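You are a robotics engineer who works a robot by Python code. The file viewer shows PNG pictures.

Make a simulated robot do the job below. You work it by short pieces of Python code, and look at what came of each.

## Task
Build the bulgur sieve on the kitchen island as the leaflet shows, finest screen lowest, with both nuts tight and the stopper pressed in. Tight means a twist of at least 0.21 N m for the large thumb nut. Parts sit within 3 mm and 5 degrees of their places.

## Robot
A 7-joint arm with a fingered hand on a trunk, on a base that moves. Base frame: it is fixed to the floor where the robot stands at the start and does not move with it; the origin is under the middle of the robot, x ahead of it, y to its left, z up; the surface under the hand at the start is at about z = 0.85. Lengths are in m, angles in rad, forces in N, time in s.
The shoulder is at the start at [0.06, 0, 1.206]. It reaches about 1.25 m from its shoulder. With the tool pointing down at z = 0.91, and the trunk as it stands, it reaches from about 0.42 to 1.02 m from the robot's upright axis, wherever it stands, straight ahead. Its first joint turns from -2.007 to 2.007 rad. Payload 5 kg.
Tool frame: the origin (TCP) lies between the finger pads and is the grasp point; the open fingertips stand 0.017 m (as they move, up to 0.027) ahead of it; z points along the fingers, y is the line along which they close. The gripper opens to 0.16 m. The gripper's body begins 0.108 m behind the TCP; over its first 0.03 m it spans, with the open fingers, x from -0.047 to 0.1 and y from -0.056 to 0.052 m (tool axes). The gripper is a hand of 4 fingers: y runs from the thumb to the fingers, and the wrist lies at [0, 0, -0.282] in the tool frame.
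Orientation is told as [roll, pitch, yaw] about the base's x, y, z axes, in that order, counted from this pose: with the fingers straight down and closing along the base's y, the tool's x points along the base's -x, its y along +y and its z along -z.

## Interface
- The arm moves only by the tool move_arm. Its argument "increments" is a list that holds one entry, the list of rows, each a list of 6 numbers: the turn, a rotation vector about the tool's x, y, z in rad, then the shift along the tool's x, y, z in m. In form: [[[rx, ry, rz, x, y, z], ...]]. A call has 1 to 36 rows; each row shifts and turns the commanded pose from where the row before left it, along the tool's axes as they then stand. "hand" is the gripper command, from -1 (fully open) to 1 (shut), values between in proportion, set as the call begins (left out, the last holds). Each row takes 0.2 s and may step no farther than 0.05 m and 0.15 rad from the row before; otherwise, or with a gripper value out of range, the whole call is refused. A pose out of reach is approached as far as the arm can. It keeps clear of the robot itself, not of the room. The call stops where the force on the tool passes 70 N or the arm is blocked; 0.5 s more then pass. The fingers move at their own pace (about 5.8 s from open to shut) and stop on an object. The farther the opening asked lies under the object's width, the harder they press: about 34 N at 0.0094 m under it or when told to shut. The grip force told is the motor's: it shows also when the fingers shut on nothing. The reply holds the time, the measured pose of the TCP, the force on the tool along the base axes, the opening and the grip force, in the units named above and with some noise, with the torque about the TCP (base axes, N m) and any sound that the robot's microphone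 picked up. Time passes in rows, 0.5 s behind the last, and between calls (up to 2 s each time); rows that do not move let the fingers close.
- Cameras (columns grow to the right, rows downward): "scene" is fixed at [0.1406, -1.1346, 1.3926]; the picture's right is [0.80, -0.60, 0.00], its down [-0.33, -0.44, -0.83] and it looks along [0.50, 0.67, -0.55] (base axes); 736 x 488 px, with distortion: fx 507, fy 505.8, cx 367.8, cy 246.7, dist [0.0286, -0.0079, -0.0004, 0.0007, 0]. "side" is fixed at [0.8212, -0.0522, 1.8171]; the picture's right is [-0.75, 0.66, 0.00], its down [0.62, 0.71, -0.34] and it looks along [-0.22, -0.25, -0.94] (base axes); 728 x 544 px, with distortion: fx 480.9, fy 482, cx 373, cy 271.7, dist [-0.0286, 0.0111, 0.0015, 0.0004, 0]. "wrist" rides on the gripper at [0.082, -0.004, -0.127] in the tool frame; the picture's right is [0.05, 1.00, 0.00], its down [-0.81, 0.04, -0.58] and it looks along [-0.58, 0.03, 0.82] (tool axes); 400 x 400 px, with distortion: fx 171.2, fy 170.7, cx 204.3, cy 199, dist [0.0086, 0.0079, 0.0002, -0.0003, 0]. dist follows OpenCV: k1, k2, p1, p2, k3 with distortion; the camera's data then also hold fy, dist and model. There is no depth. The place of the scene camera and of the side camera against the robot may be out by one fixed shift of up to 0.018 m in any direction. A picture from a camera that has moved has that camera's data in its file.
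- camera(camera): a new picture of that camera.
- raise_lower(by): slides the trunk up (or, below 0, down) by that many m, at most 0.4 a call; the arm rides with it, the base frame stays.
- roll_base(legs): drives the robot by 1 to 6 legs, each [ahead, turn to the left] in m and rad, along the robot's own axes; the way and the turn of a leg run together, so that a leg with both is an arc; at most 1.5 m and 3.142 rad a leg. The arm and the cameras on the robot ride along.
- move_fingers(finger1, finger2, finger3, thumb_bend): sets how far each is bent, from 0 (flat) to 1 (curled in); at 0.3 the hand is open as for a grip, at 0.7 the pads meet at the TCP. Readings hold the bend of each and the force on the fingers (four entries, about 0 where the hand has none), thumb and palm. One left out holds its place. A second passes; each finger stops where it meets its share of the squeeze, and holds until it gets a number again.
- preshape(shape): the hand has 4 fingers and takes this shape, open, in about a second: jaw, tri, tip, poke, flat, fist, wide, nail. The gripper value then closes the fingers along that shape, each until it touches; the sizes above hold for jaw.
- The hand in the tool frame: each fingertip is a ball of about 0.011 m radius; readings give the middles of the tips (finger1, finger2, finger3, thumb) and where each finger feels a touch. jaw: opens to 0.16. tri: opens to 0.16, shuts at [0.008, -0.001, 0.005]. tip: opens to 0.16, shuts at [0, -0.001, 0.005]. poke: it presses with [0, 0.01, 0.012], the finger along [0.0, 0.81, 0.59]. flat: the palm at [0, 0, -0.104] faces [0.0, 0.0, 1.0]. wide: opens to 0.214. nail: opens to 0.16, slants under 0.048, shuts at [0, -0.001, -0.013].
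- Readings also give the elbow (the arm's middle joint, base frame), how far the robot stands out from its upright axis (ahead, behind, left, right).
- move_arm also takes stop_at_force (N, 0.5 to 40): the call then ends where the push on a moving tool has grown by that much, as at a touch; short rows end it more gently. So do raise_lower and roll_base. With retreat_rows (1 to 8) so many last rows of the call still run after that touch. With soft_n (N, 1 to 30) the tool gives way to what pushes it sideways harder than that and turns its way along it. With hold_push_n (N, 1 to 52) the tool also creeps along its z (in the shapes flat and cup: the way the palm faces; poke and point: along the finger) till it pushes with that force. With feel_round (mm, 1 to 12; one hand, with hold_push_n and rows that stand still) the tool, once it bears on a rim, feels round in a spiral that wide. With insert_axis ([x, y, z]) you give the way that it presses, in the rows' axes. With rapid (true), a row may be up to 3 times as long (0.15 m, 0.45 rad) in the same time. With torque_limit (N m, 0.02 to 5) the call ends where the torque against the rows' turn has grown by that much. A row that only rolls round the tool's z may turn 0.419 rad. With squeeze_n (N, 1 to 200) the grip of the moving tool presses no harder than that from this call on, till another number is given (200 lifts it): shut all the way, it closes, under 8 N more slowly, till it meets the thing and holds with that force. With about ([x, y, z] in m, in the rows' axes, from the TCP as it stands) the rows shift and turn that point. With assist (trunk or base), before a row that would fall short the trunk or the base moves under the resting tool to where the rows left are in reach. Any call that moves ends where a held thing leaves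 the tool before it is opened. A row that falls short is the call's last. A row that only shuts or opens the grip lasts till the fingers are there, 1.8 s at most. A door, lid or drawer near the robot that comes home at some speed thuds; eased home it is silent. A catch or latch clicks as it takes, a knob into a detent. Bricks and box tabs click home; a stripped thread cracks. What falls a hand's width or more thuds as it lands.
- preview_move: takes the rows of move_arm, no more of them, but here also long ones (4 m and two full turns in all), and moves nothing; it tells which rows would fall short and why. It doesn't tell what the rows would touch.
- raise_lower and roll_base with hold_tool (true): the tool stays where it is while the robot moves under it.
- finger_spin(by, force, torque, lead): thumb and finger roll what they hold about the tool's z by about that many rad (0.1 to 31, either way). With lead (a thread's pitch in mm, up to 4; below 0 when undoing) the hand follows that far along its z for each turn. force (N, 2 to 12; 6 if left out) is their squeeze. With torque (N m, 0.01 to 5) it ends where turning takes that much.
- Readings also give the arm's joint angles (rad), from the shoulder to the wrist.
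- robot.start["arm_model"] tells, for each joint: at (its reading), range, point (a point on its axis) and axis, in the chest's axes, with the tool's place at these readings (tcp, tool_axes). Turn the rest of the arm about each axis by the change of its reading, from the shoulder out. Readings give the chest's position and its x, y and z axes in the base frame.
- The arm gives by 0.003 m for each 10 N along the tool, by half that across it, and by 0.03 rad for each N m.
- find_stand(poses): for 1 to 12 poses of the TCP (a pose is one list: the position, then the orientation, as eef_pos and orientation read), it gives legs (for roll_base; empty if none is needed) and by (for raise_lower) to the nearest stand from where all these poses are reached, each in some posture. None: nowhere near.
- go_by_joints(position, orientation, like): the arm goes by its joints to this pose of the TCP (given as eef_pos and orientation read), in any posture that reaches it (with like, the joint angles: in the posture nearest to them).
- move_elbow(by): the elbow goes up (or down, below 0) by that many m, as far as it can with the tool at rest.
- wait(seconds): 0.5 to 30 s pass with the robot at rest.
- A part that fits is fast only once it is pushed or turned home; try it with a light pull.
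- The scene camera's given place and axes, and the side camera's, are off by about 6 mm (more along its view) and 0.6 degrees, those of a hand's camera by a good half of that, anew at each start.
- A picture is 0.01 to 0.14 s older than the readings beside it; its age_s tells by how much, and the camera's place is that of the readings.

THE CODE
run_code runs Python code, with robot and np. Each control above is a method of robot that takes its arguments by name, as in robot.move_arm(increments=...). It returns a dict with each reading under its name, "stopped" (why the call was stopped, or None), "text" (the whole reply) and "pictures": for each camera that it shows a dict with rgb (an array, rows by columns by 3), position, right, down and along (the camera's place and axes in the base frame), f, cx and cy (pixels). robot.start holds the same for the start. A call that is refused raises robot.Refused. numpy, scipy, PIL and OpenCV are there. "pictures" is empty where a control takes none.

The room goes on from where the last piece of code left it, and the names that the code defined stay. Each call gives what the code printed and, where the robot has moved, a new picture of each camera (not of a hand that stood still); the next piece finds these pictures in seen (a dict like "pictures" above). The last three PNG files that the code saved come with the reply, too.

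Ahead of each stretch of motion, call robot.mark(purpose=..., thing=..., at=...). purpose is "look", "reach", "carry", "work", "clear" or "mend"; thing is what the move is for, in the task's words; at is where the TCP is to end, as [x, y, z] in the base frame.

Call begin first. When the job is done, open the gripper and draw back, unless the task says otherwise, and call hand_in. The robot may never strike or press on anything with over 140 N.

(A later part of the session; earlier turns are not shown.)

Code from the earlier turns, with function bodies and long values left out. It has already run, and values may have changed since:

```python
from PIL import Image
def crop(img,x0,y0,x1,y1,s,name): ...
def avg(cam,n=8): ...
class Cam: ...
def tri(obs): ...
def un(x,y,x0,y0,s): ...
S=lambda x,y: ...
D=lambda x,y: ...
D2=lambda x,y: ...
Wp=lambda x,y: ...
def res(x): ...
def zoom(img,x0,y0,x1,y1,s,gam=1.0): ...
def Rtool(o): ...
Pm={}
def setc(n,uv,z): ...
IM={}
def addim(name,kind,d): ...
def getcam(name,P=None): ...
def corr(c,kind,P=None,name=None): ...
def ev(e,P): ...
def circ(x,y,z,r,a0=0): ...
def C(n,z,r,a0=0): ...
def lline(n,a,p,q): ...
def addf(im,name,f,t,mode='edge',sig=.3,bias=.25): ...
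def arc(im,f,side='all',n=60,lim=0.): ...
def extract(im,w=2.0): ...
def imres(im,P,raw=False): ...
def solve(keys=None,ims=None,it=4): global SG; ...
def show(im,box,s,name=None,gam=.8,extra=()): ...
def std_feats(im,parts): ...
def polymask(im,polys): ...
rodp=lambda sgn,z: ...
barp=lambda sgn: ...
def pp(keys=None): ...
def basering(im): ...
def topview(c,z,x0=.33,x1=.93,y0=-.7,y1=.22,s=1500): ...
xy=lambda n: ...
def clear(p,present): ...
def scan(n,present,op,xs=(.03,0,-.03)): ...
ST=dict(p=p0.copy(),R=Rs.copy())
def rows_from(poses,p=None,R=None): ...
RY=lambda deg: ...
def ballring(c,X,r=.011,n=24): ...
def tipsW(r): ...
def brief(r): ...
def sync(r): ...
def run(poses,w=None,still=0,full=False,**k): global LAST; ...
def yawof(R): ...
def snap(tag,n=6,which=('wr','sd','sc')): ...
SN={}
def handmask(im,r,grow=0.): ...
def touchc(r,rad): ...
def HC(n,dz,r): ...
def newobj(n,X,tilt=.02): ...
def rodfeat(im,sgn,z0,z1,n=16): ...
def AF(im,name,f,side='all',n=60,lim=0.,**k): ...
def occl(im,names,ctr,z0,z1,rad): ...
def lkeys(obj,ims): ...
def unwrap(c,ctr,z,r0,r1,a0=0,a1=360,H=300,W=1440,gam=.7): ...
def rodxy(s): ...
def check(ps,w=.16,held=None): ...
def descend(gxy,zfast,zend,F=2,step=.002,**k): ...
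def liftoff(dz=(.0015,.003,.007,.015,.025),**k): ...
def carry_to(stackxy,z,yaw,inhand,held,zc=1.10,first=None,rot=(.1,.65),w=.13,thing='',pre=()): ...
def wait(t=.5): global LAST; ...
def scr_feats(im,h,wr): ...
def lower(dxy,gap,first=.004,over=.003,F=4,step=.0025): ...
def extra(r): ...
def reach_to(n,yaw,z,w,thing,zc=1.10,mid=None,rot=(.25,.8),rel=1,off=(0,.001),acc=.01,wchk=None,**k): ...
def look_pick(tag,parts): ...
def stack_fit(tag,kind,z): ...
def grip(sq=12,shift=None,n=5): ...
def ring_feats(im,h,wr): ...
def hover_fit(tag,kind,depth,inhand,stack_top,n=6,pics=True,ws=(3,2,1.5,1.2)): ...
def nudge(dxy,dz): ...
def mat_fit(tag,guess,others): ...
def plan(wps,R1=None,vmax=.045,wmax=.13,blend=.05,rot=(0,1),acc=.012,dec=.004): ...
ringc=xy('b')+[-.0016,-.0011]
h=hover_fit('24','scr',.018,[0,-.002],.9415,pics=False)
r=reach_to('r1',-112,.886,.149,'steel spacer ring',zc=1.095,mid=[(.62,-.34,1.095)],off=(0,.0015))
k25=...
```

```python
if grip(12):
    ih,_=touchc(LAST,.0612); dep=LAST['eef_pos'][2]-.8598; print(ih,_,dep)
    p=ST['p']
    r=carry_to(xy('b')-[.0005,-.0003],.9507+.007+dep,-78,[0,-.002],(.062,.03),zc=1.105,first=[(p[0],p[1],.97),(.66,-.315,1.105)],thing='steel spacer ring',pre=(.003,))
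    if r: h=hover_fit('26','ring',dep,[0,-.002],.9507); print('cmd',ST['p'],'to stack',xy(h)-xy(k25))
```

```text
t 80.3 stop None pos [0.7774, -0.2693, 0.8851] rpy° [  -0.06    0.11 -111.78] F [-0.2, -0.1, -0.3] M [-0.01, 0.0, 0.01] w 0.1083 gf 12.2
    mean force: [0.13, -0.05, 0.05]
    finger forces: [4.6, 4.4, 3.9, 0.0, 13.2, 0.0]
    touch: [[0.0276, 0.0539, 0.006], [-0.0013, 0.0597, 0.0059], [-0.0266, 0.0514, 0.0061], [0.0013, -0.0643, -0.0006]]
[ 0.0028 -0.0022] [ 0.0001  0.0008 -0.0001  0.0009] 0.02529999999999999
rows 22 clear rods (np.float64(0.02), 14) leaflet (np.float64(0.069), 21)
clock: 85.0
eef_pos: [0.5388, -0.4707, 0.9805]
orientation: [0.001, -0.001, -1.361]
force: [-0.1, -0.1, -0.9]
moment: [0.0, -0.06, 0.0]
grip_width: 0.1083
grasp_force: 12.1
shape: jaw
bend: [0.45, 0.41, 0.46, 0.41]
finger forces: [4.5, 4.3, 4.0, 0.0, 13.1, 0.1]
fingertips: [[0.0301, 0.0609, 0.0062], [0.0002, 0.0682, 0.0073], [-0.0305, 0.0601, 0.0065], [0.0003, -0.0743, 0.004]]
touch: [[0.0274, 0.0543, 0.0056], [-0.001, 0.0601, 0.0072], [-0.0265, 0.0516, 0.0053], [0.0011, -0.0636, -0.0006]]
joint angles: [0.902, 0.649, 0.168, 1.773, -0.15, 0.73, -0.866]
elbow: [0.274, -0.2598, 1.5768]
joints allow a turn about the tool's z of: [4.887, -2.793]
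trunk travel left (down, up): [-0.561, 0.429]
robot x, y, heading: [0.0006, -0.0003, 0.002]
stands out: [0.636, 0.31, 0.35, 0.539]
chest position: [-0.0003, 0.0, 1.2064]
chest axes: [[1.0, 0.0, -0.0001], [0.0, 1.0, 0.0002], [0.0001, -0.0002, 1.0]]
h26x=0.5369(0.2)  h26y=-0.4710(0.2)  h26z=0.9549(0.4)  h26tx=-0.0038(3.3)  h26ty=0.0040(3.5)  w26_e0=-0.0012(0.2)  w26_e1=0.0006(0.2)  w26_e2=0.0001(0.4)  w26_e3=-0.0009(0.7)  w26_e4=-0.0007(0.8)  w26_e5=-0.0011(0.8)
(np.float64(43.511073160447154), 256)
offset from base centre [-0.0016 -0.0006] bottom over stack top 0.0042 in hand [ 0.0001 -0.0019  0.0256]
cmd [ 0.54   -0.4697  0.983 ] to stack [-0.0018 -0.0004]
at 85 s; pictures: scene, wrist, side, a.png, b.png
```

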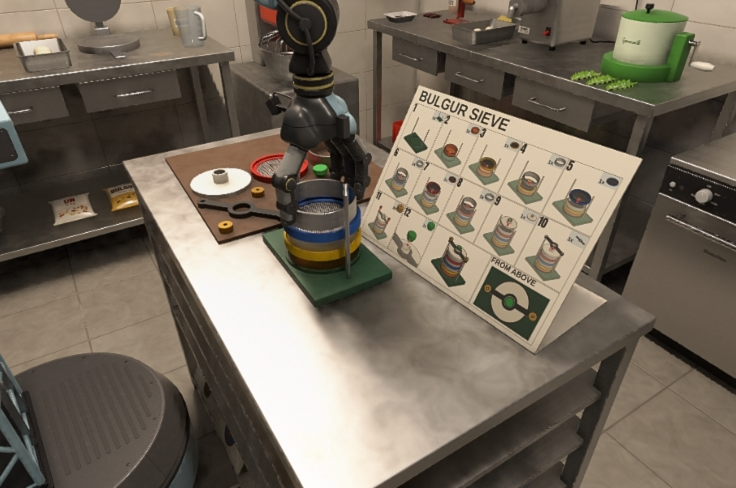

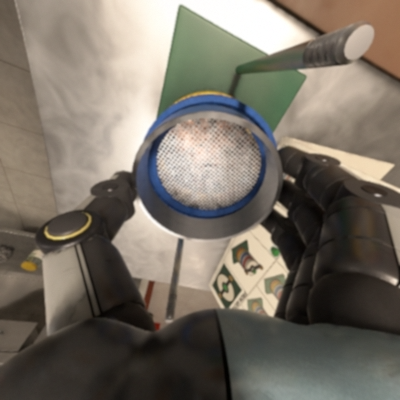

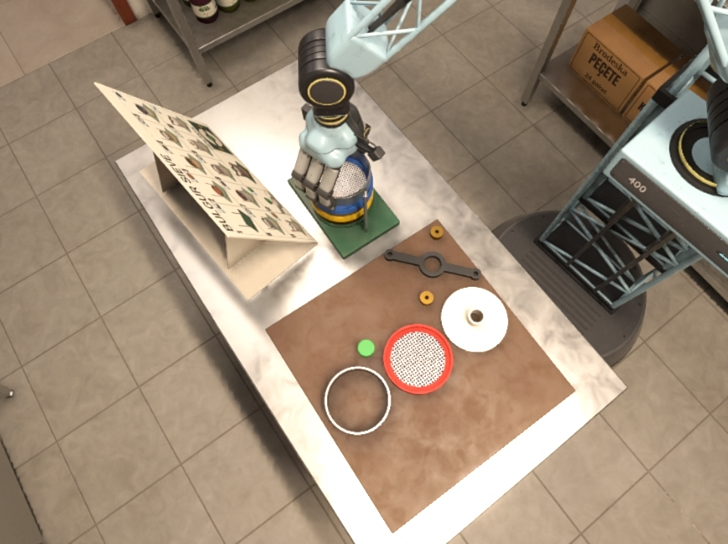

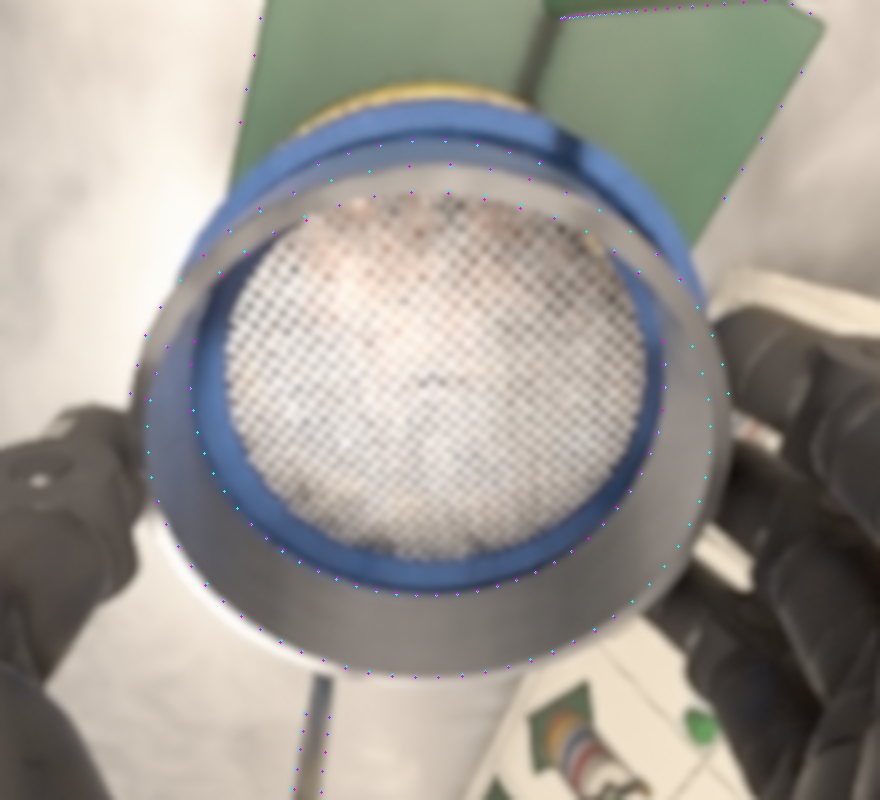

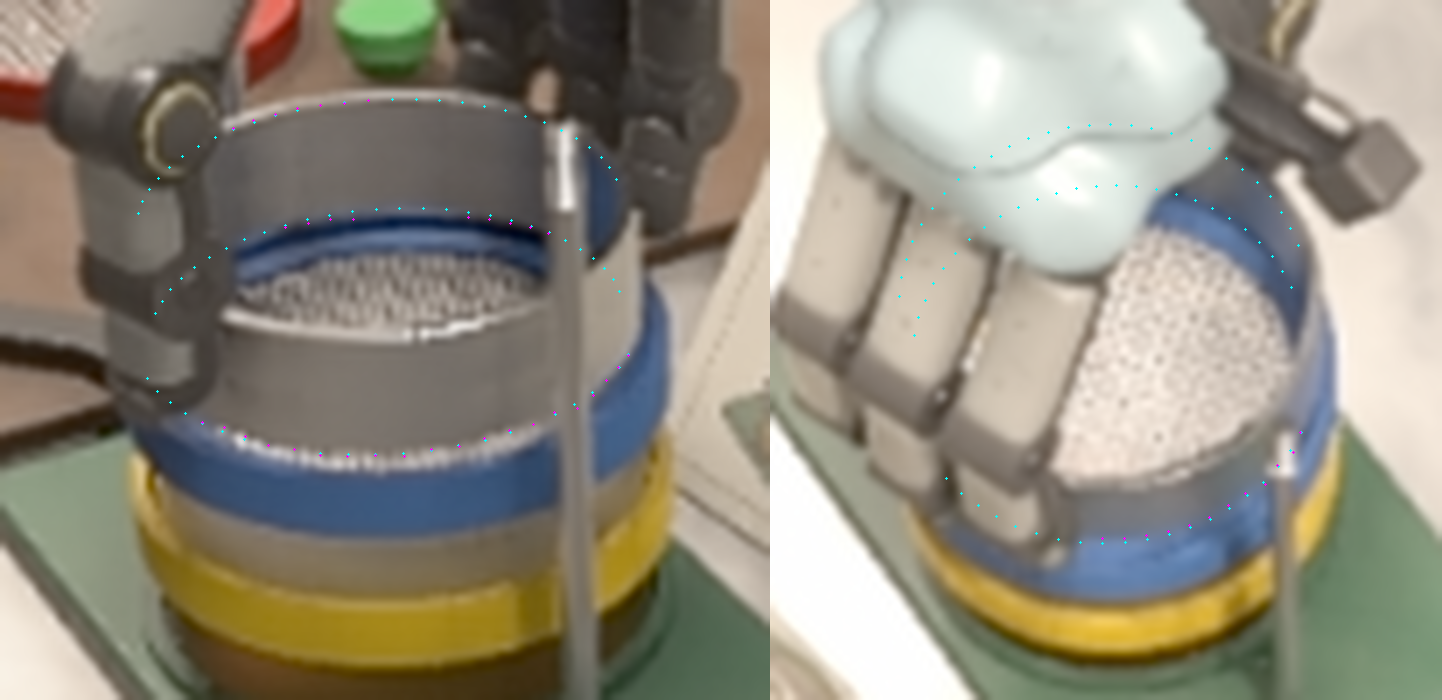

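```python
r,d=lower([.0014,.0004],.0099,first=.002,over=.005,F=5,step=.002)
h=hover_fit('27','ring',.0255,[0,-.002],.9507,pics=False); print('to stack',xy(h)-xy(k25))
```

```text
t 87.5 stop stopped in row 9: the force on the tool changed by as much as was asked; the commanded pose now lies on the row's line, as far along as the tool got pos [0.5411, -0.4708, 0.9706] rpy° [ -0.06  -0.06 -78.09] F [-0.4, -0.1, 0.6] M [-0.03, 0.05, 0.02] w 0.1083 gf 11.9
moved [ 0.0023 -0.0001 -0.0099] wanted [ 0.0014  0.0004 -0.0099]
    finger forces: [5.0, 4.4, 4.0, 0.0, 13.6, 0.0]
    touch: [[0.0273, 0.0541, 0.0062], [-0.001, 0.0603, 0.0076], [-0.0257, 0.0523, 0.0058], [0.0011, -0.0637, -0.001]]
    stopped in row 9: the force on the tool changed by as much as was asked; the commanded pose now lies on the row's line, as far along as the tool got
h27x=0.5393(0.2)  h27y=-0.4707(0.2)  h27z=0.9449(0.4)  h27tx=0.0001(3.2)  h27ty=0.0015(3.6)  w27_e0=0.0006(0.2)  w27_e1=0.0006(0.1)  w27_e2=0.0007(0.4)  w27_e3=-0.0009(0.7)  w27_e4=-0.0006(0.8)  w27_e5=0.0007(0.8)
(np.float64(41.061724546385484), 251)
offset from base centre [ 0.0008 -0.0002] bottom over stack top -0.0058 in hand [ 0.0005 -0.0017  0.0257]
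to stack [ 0.0006 -0.0001]
at 88 s; pictures: scene, wrist, side
```

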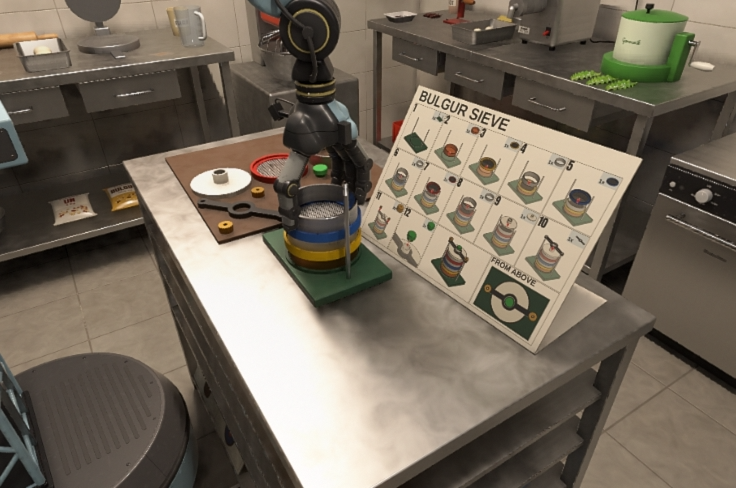

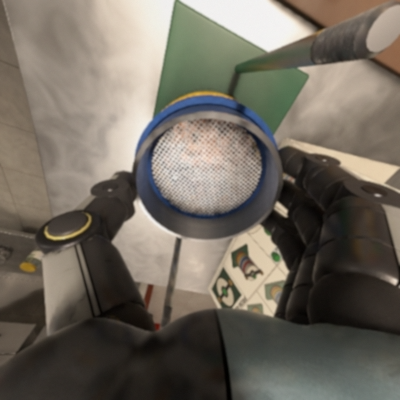

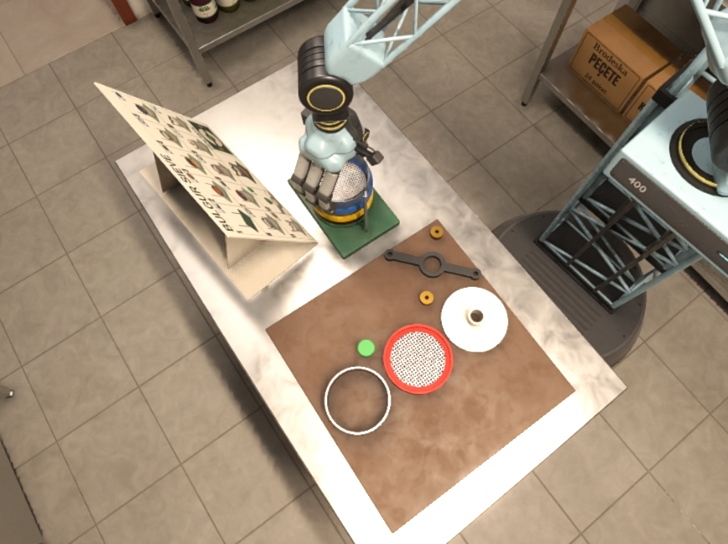

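```python
def still_there(parts):
    addim('tmp','sd',avg('side',3)); handmask('tmp',LAST); std_feats('tmp',parts); keep=dict(Pm)
    ks=[p+a for p in parts for a in 'xy']
    for w in(4,2): extract('tmp',w); solve(ks,['tmp'],it=2)
    print({p:np.round([(Pm[p+a]-keep[p+a])*1e3 for a in 'xy'],1) for p in parts}); Pm.update(keep); del IM['tmp']
still_there(['red','r2','lid','stp','nA','nB','bar'])
r=reach_to('red',-33,.8805,.151,'coarsest (red) screen',zc=1.095,mid=[(.60,-.27,1.095)],off=(0,.0015))
if r:
    hm,a=mat_fit('28',xy('red'),['lid','stp','r2']); Image.fromarray(a).save('a.png'); k28=stack_fit('28','ring',.945)
```

```text
{'red': array([0. , 0.2]), 'r2': array([-0.1, -0. ]), 'lid': array([0. , 0.2]), 'stp': array([0., 0.]), 'nA': array([-0.1, -0.2]), 'nB': array([-0.,  0.]), 'bar': array([0.9, 0.8])}
rows 24 clear rods (np.float64(0.031), 0) leaflet (np.float64(0.053), 0)
t 93.9 stop None pos [0.6543, -0.105, 0.8822] rpy° [  0.23   0.   -33.23] F [-0.2, -0.2, -0.3] M [-0.02, 0.0, -0.01] w 0.1523 gf 0.1
    finger forces: [0.0, 0.1, 0.1, 0.1, 0.1, 0.0]
err [ 0.0005 -0.0008  0.0017]
m28x=0.6532(0.2)  m28y=-0.1056(0.2)  m28z=0.8592(0.5)  m28tx=-0.0062(5.5)  m28ty=0.0084(5.5)  w28_e0=0.0001(0.2)  w28_e1=0.0000(0.2)  w28_e2=0.0008(0.2)  w28_e3=0.0003(1.0)  w28_e4=-0.0001(0.9)  w28_e5=-0.0002(0.6)
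in hand [ 0.0006 -0.0012  0.023 ]
k28x=0.5380(0.4)  k28y=-0.4727(0.4)  k28z=0.9466(0.3)  k28tx=0.0014(8.5)  k28ty=0.0076(8.5)
(np.float64(8.396019040882061), 110) stack part offset [-0.0006 -0.0022]
at 94 s; pictures: scene, wrist, side, a.png, b.png
```

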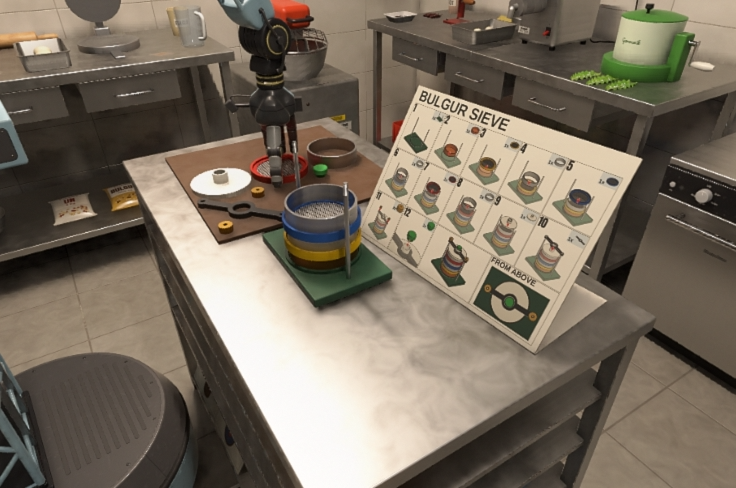

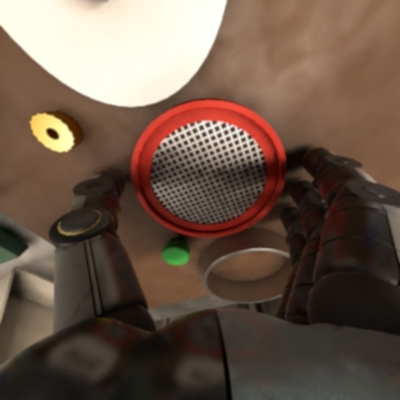

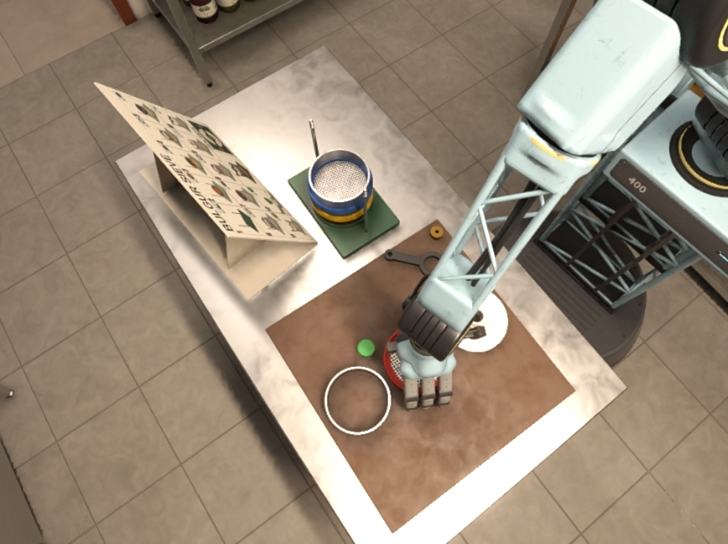

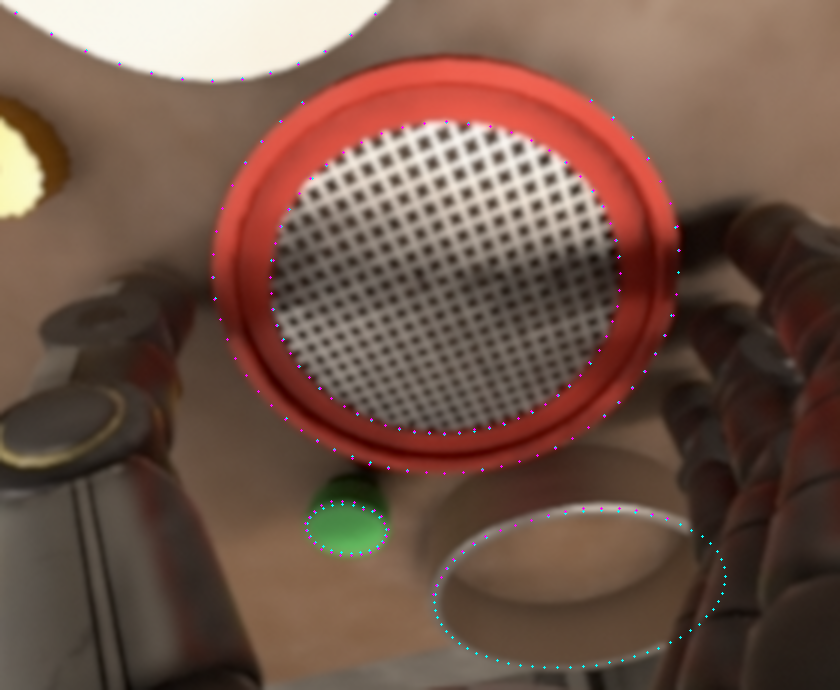

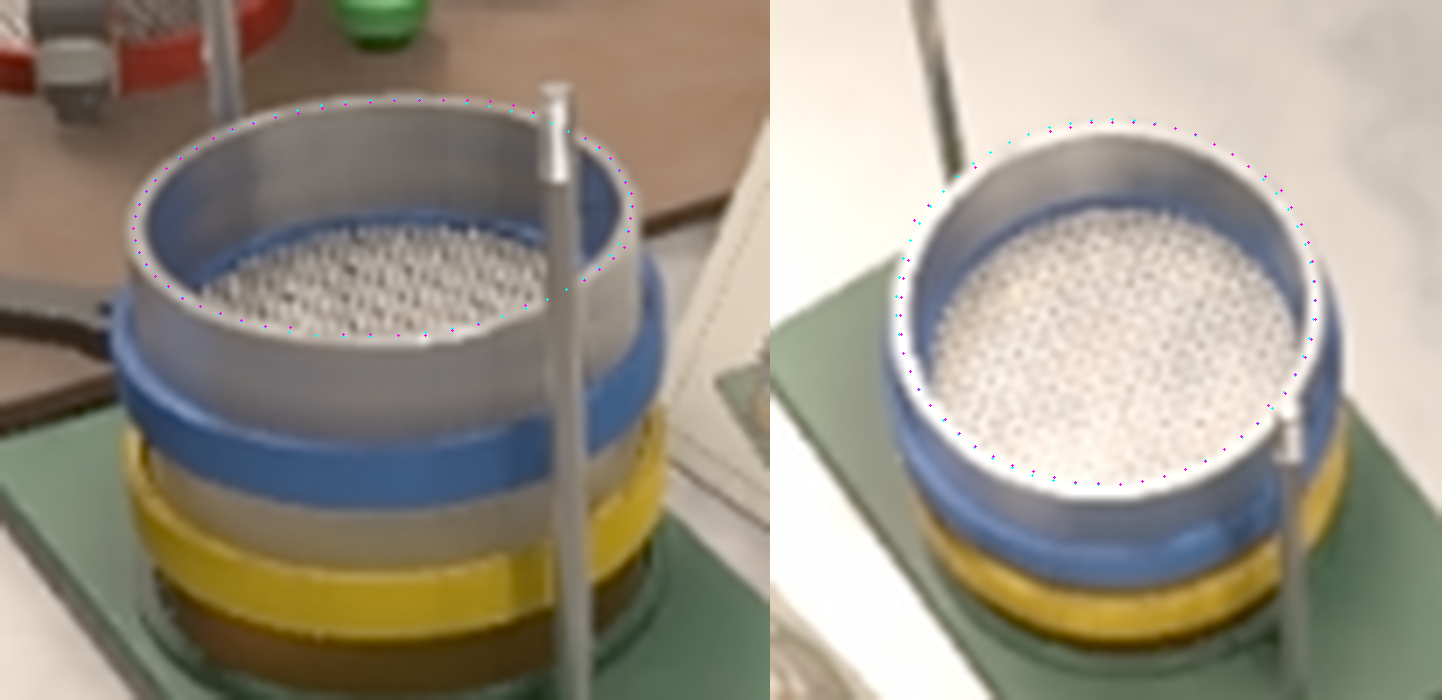

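```python
ok=grip(12,np.array([0,0,-.0038]),n=4)
dep=LAST['eef_pos'][2]-.8598; print(ok,dep)
if ok and dep<.0205:
    p=ST['p']; ringc=xy('h27')
    r=carry_to(ringc,.977+.007+dep,-75,[0,-.0018],(.069,.02),zc=1.10,first=[(p[0],p[1],.99),(.595,-.28,1.10)],thing='coarsest (red) screen',pre=(.002,))
    if r: h=hover_fit('29','scr',dep,[0,-.0018],.977); print('cmd',ST['p'],'to ring',xy(h)-ringc)
```

```text
t 95.4 stop None pos [0.6532, -0.1044, 0.8786] rpy° [  0.17   0.   -33.23] F [-0.1, 0.8, 0.3] M [-0.06, 0.04, -0.02] w 0.125 gf 6.2
    mean force: [-0.05, 0.01, -0.02]
    finger forces: [0.9, 0.0, 0.7, 0.0, 1.0, 0.1]
    touch: [[0.0288, 0.0604, 0.0059], -, [-0.0269, 0.0595, 0.0058], [0.0002, -0.0707, 0.0026]]
t 95.9 stop None pos [0.653, -0.1048, 0.8788] rpy° [  0.17   0.   -33.23] F [-1.0, -0.9, 0.3] M [-0.06, 0.04, 0.04] w 0.1226 gf 11.9
    mean force: [0.02, -0.43, 0.11]
    finger forces: [3.7, 4.4, 3.6, 0.0, 12.7, 0.1]
    touch: [[0.0283, 0.0614, 0.0061], [-0.0003, 0.0656, 0.0062], [-0.0284, 0.0602, 0.0064], [0.0002, -0.0687, 0.0028]]
True 0.019000000000000017
rows 23 clear rods (np.float64(0.016), 16) leaflet (np.float64(0.078), 22)
clock: 100.8
eef_pos: [0.5416, -0.4711, 1.0034]
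orientation: [0.003, 0.002, -1.307]
force: [0.2, -0.4, 0.0]
moment: [0.03, -0.02, 0.01]
grip_width: 0.1201
grasp_force: 12.0
shape: jaw
bend: [0.41, 0.38, 0.41, 0.39]
finger forces: [4.5, 5.5, 3.5, 0.0, 13.4, 0.0]
fingertips: [[0.0302, 0.0679, 0.0062], [-0.0009, 0.0738, 0.0058], [-0.0303, 0.068, 0.0053], [0.0008, -0.0788, 0.004]]
touch: [[0.0279, 0.06, 0.0059], [0.0, 0.0663, 0.006], [-0.0291, 0.0599, 0.007], [-0.0001, -0.0691, 0.0035]]
joint angles: [0.899, 0.623, 0.166, 1.761, -0.134, 0.77, -0.93]
elbow: [0.2649, -0.2505, 1.5869]
joints allow a turn about the tool's z of: [4.887, -2.793]
trunk travel left (down, up): [-0.561, 0.429]
robot x, y, heading: [0.0006, -0.0003, 0.002]
stands out: [0.641, 0.31, 0.35, 0.539]
chest position: [0.0005, 0.0009, 1.2069]
chest axes: [[1.0, 0.0, -0.0001], [0.0, 1.0, 0.0002], [0.0001, -0.0002, 1.0]]
h29x=0.5397(0.2)  h29y=-0.4718(0.2)  h29z=0.9850(0.3)  h29tx=-0.0040(2.8)  h29ty=-0.0087(3.6)  w29_e0=-0.0005(0.2)  w29_e1=0.0000(0.2)  w29_e2=0.0006(0.4)  w29_e3=-0.0010(0.8)  w29_e4=-0.0000(0.8)  w29_e5=0.0002(0.8)
(np.float64(40.175824101084714), 316)
offset from base centre [ 0.0012 -0.0014] bottom over stack top 0.008 in hand [-0.0003 -0.0021  0.0184]
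cmd [ 0.5411 -0.4702  1.003 ] to ring [ 0.0004 -0.0012]
at 101 s; pictures: scene, wrist, side, a.png, b.png
```

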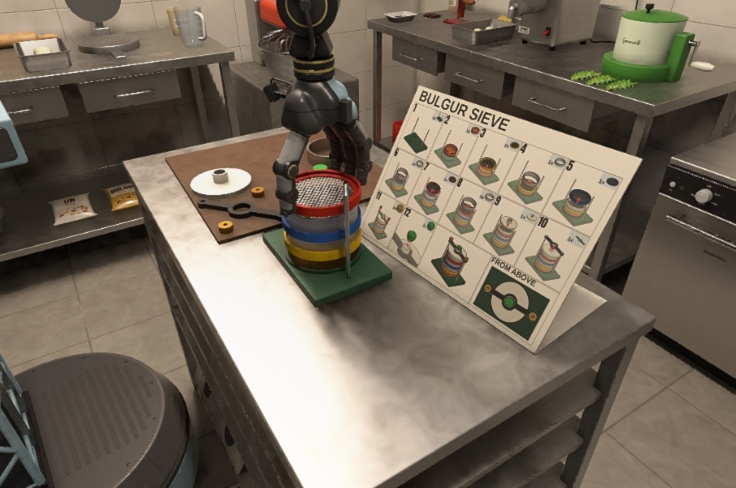

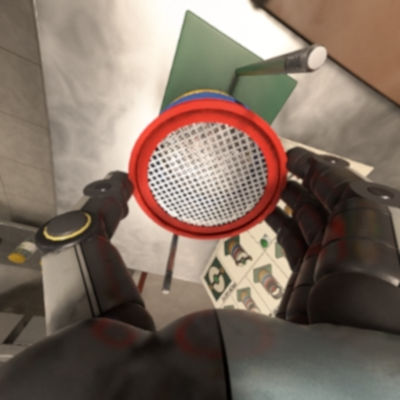

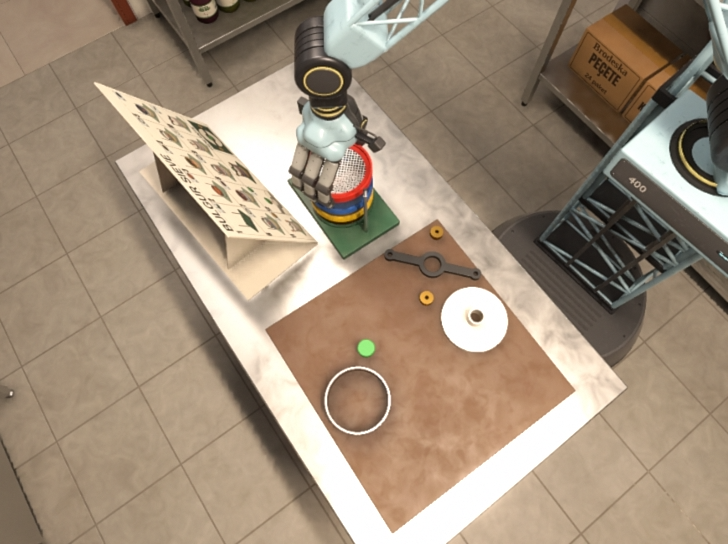

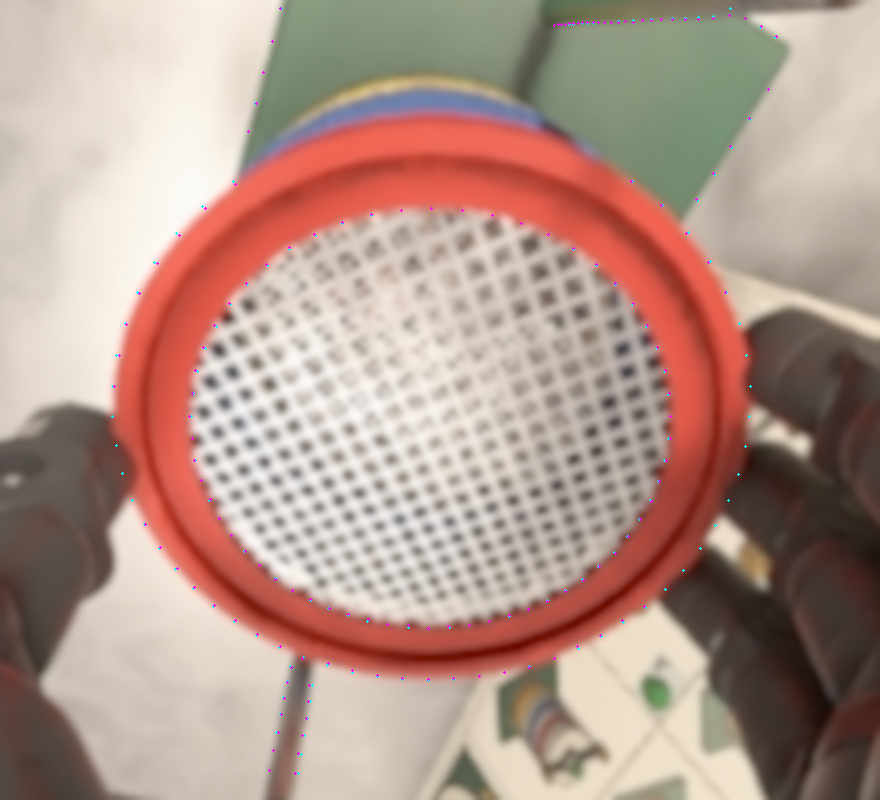

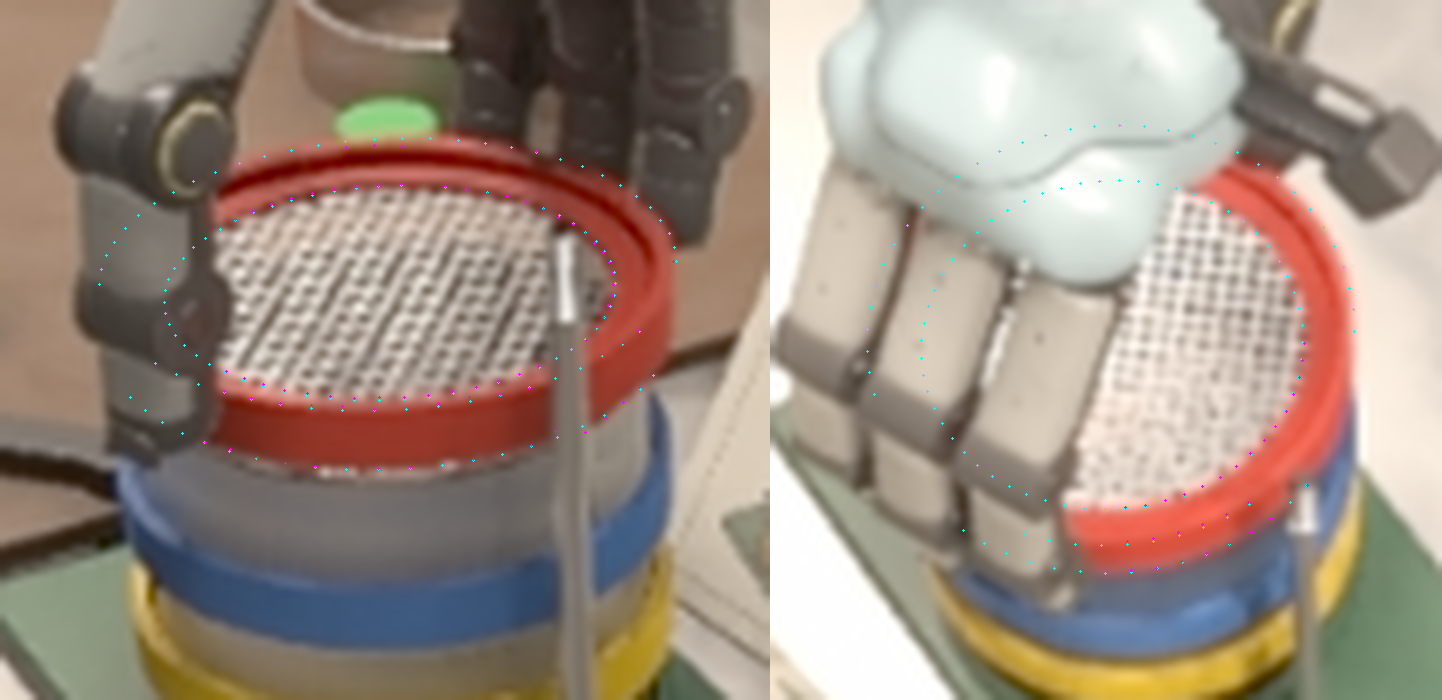

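```python
r,d=lower([-.0008,.001],.014,first=.004,over=.005,F=5,step=.0022)
h=hover_fit('30','scr',.0182,[0,-.002],.977,pics=False); print('to ring',xy(h)-ringc)
```

```text
t 103.2 stop stopped in row 9: the force on the tool changed by as much as was asked; the commanded pose now lies on the row's line, as far along as the tool got pos [0.5413, -0.4708, 0.9904] rpy° [  0.06   0.   -74.89] F [0.5, -0.2, 1.5] M [-0.02, 0.12, 0.01] w 0.1203 gf 12.0
moved [-0.0003  0.0003 -0.013 ] wanted [-0.0008  0.001  -0.014 ]
    finger forces: [3.7, 5.3, 3.5, 0.1, 12.8, 0.1]
    touch: [[0.0277, 0.0595, 0.0058], [-0.0004, 0.0653, 0.0055], [-0.0282, 0.0588, 0.0052], [-0.0001, -0.0693, 0.0034]]
    stopped in row 9: the force on the tool changed by as much as was asked; the commanded pose now lies on the row's line, as far along as the tool got
h30x=0.5390(0.2)  h30y=-0.4709(0.2)  h30z=0.9715(0.3)  h30tx=-0.0027(2.9)  h30ty=0.0038(3.6)  w30_e0=0.0001(0.2)  w30_e1=-0.0002(0.2)  w30_e2=-0.0004(0.4)  w30_e3=-0.0003(0.7)  w30_e4=-0.0003(0.8)  w30_e5=-0.0005(0.8)
(np.float64(36.69035940850881), 316)
offset from base centre [ 0.0005 -0.0005] bottom over stack top -0.0055 in hand [ 0.0005 -0.0023  0.0189]
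to ring [-0.0003 -0.0003]
at 103 s; pictures: scene, wrist, side
```

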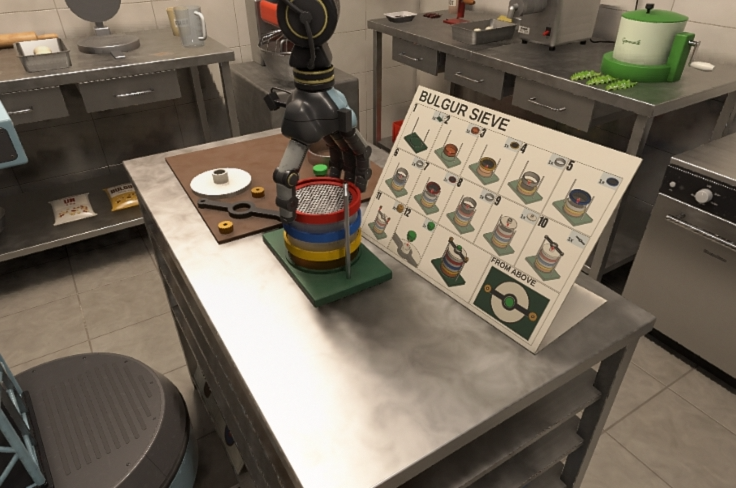

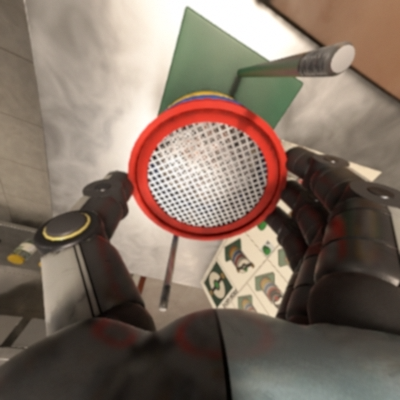

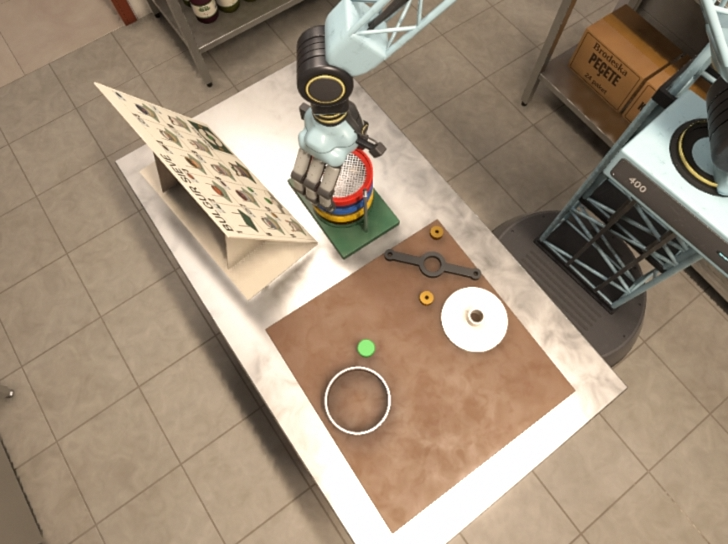

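```python
still_there(['r2','lid','stp','nA','nB'])
r=reach_to('r2',-88,.885,.149,'steel spacer ring',zc=1.095,mid=[(.66,-.305,1.095)],off=(0,.0015))
if r:
    s31=snap('31'); look_pick('31',['r2','stp']); k31=stack_fit('31','scr',.9715)
```

```text
{'r2': array([-0.1, -0. ]), 'lid': array([0. , 0.2]), 'stp': array([-0.1,  0. ]), 'nA': array([-0.1, -0.2]), 'nB': array([-0.,  0.])}
rows 23 clear rods (np.float64(0.024), 8) leaflet (np.float64(0.064), 0)
t 109.5 stop None pos [0.7947, -0.121, 0.8844] rpy° [  0.11   0.   -87.89] F [-0.5, 0.3, 0.8] M [-0.04, 0.0, 0.0] w 0.148 gf 0.0
    finger forces: [0.1, 0.0, 0.0, 0.0, 0.0, 0.0]
err [-0.0006  0.0016 -0.0006]
w31_e0=0.0014(0.2)  w31_e1=0.0007(0.2)  w31_e2=-0.0012(0.3)  w31_e3=0.0005(1.0)  w31_e4=-0.0005(1.0)  w31_e5=0.0003(0.9)
k31x=0.5388(0.2)  k31y=-0.4707(0.2)  k31z=0.9714(0.3)  k31tx=0.0003(3.2)  k31ty=0.0012(3.8)
(np.float64(20.057812611881644), 252) stack part offset [ 0.0003 -0.0002]
at 110 s; pictures: scene, wrist, side, a.png, b.png
```

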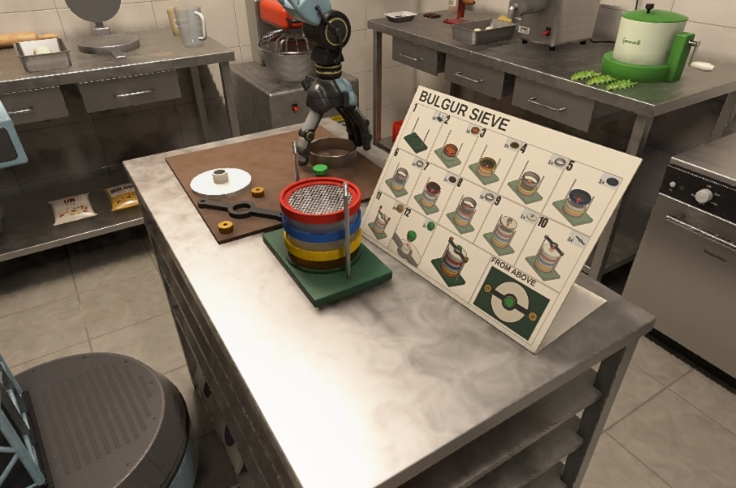

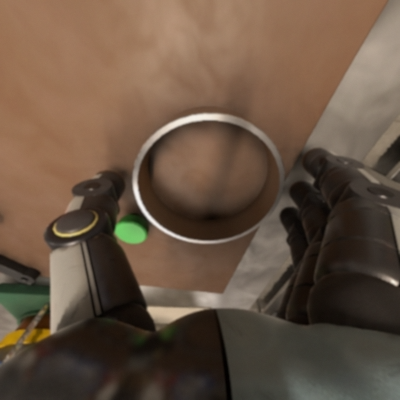

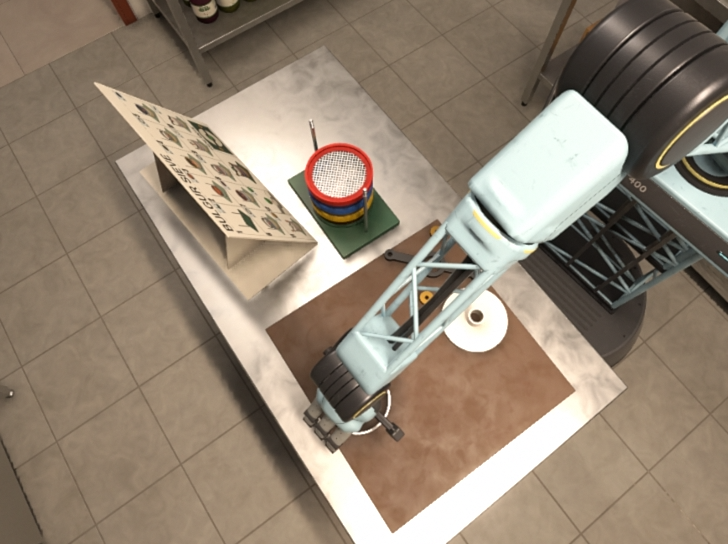

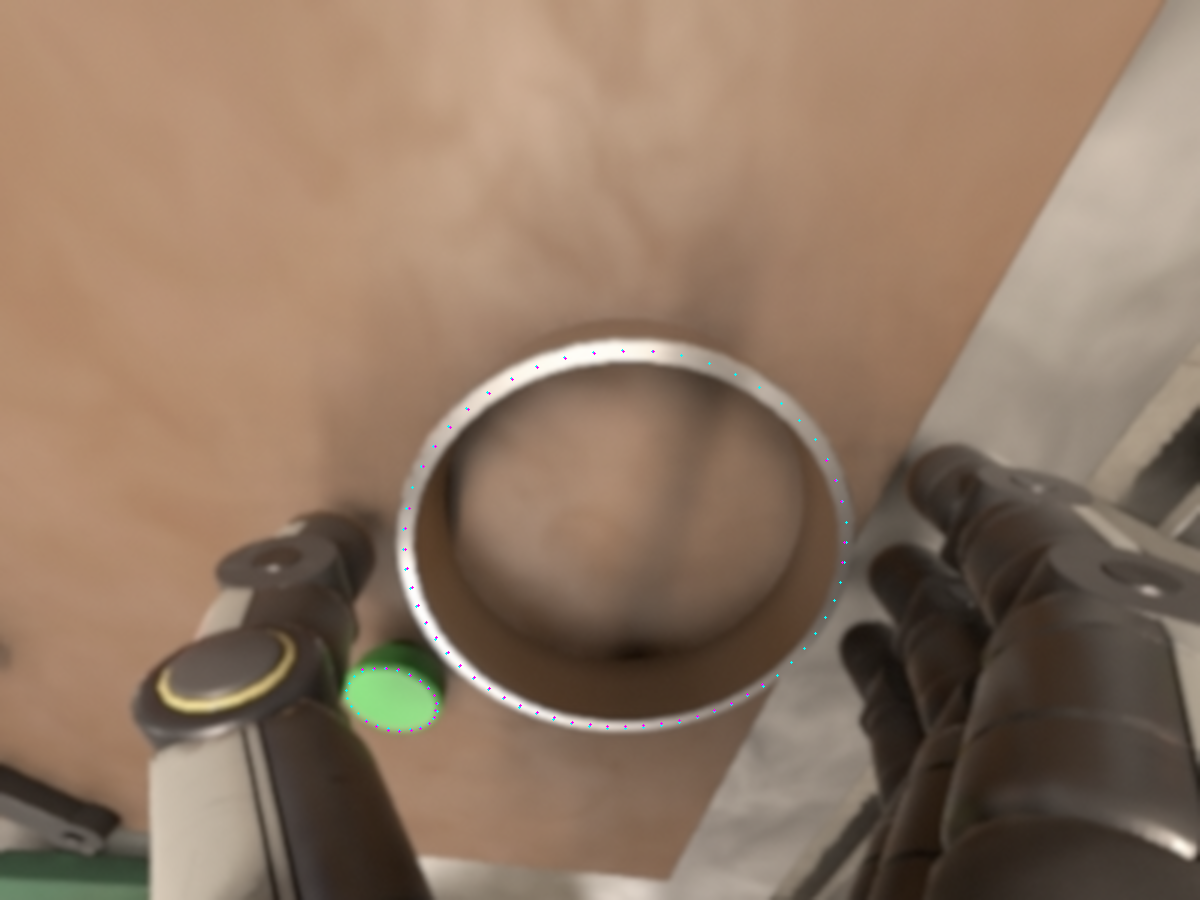

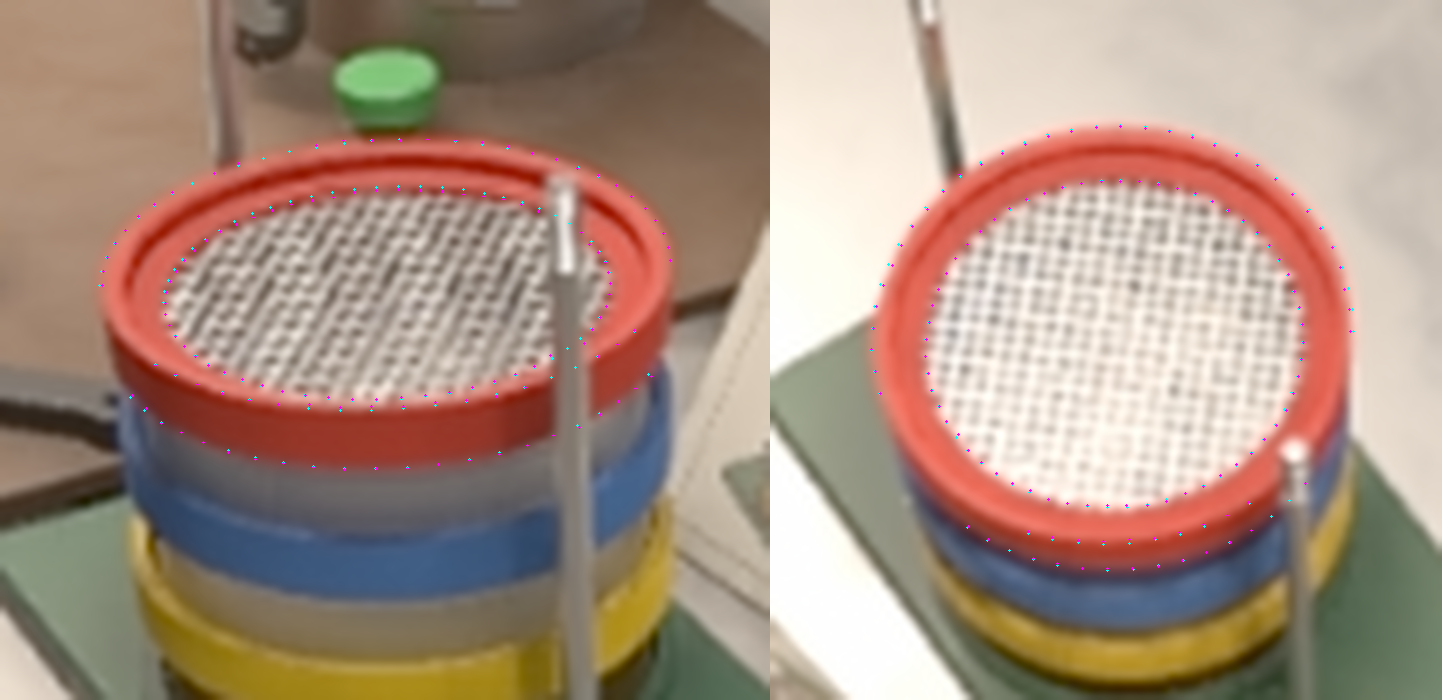

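```python
if grip(12,np.array([-.0003,-.002,.0017]),n=8):
    dep=LAST['eef_pos'][2]-.8598-.0005; print(dep)
    p=ST['p']
    r=carry_to(xy('b')+[0,.0005],.9868+.007+dep,-80,[0,-.002],(.062,.03),zc=1.10,first=[(p[0],p[1],.98),(.665,-.30,1.10)],thing='steel spacer ring',pre=(.003,))
    if r: h=hover_fit('32','ring',dep,[0,-.002],.9868); print('cmd',ST['p'],'to stack',xy(h)-xy(k31))
```

```text
t 111.6 stop None pos [0.7952, -0.1245, 0.8857] rpy° [  0.11   0.   -87.89] F [-0.2, -0.4, 0.7] M [0.06, 0.0, 0.0] w 0.1089 gf 12.6
    mean force: [0.01, -0.03, 0.07]
    finger forces: [4.4, 3.7, 3.5, 0.1, 11.9, 0.0]
    touch: [[0.0274, 0.0546, 0.0059], [-0.0002, 0.0598, 0.0053], [-0.0251, 0.0532, 0.0059], [0.0006, -0.063, 0.0013]]
0.025400000000000034
rows 22 clear rods (np.float64(0.017), 15) leaflet (np.float64(0.077), 11)
clock: 116.4
eef_pos: [0.5417, -0.4715, 1.0168]
orientation: [-0.003, 0.0, -1.399]
force: [-0.2, -0.2, -0.7]
moment: [0.01, 0.01, 0.01]
grip_width: 0.108
grasp_force: 11.8
shape: jaw
bend: [0.44, 0.41, 0.45, 0.42]
finger forces: [4.8, 4.0, 3.9, 0.0, 13.0, 0.0]
fingertips: [[0.0301, 0.063, 0.0063], [0.0001, 0.0688, 0.0066], [-0.0298, 0.0608, 0.0061], [0.0006, -0.0739, 0.0039]]
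touch: [[0.0277, 0.055, 0.0061], [-0.0004, 0.0595, 0.0057], [-0.0252, 0.0534, 0.0062], [0.0004, -0.0623, 0.0]]
joint angles: [0.878, 0.606, 0.14, 1.756, -0.115, 0.791, -0.853]
elbow: [0.2701, -0.2424, 1.5907]
joints allow a turn about the tool's z of: [4.712, -2.793]
trunk travel left (down, up): [-0.562, 0.428]
robot x, y, heading: [0.0006, -0.0003, 0.002]
stands out: [0.637, 0.31, 0.35, 0.539]
chest position: [0.0005, 0.0009, 1.2074]
chest axes: [[1.0, 0.0, -0.0001], [0.0, 1.0, 0.0002], [0.0001, -0.0002, 1.0]]
h32x=0.5392(0.3)  h32y=-0.4712(0.3)  h32z=0.9900(0.4)  h32tx=0.0242(3.8)  h32ty=0.0080(4.3)  w32_e0=0.0000(0.3)  w32_e1=-0.0002(0.2)  w32_e2=-0.0000(0.5)  w32_e3=-0.0004(0.8)  w32_e4=-0.0006(0.9)  w32_e5=0.0001(0.9)
(np.float64(32.40031097900164), 214)
offset from base centre [ 0.0007 -0.0007] bottom over stack top 0.0032 in hand [ 0.0008 -0.0023  0.0269]
cmd [ 0.5405 -0.4696  1.0192] to stack [ 0.0004 -0.0005]
at 116 s; pictures: scene, wrist, side, a.png, b.png
```

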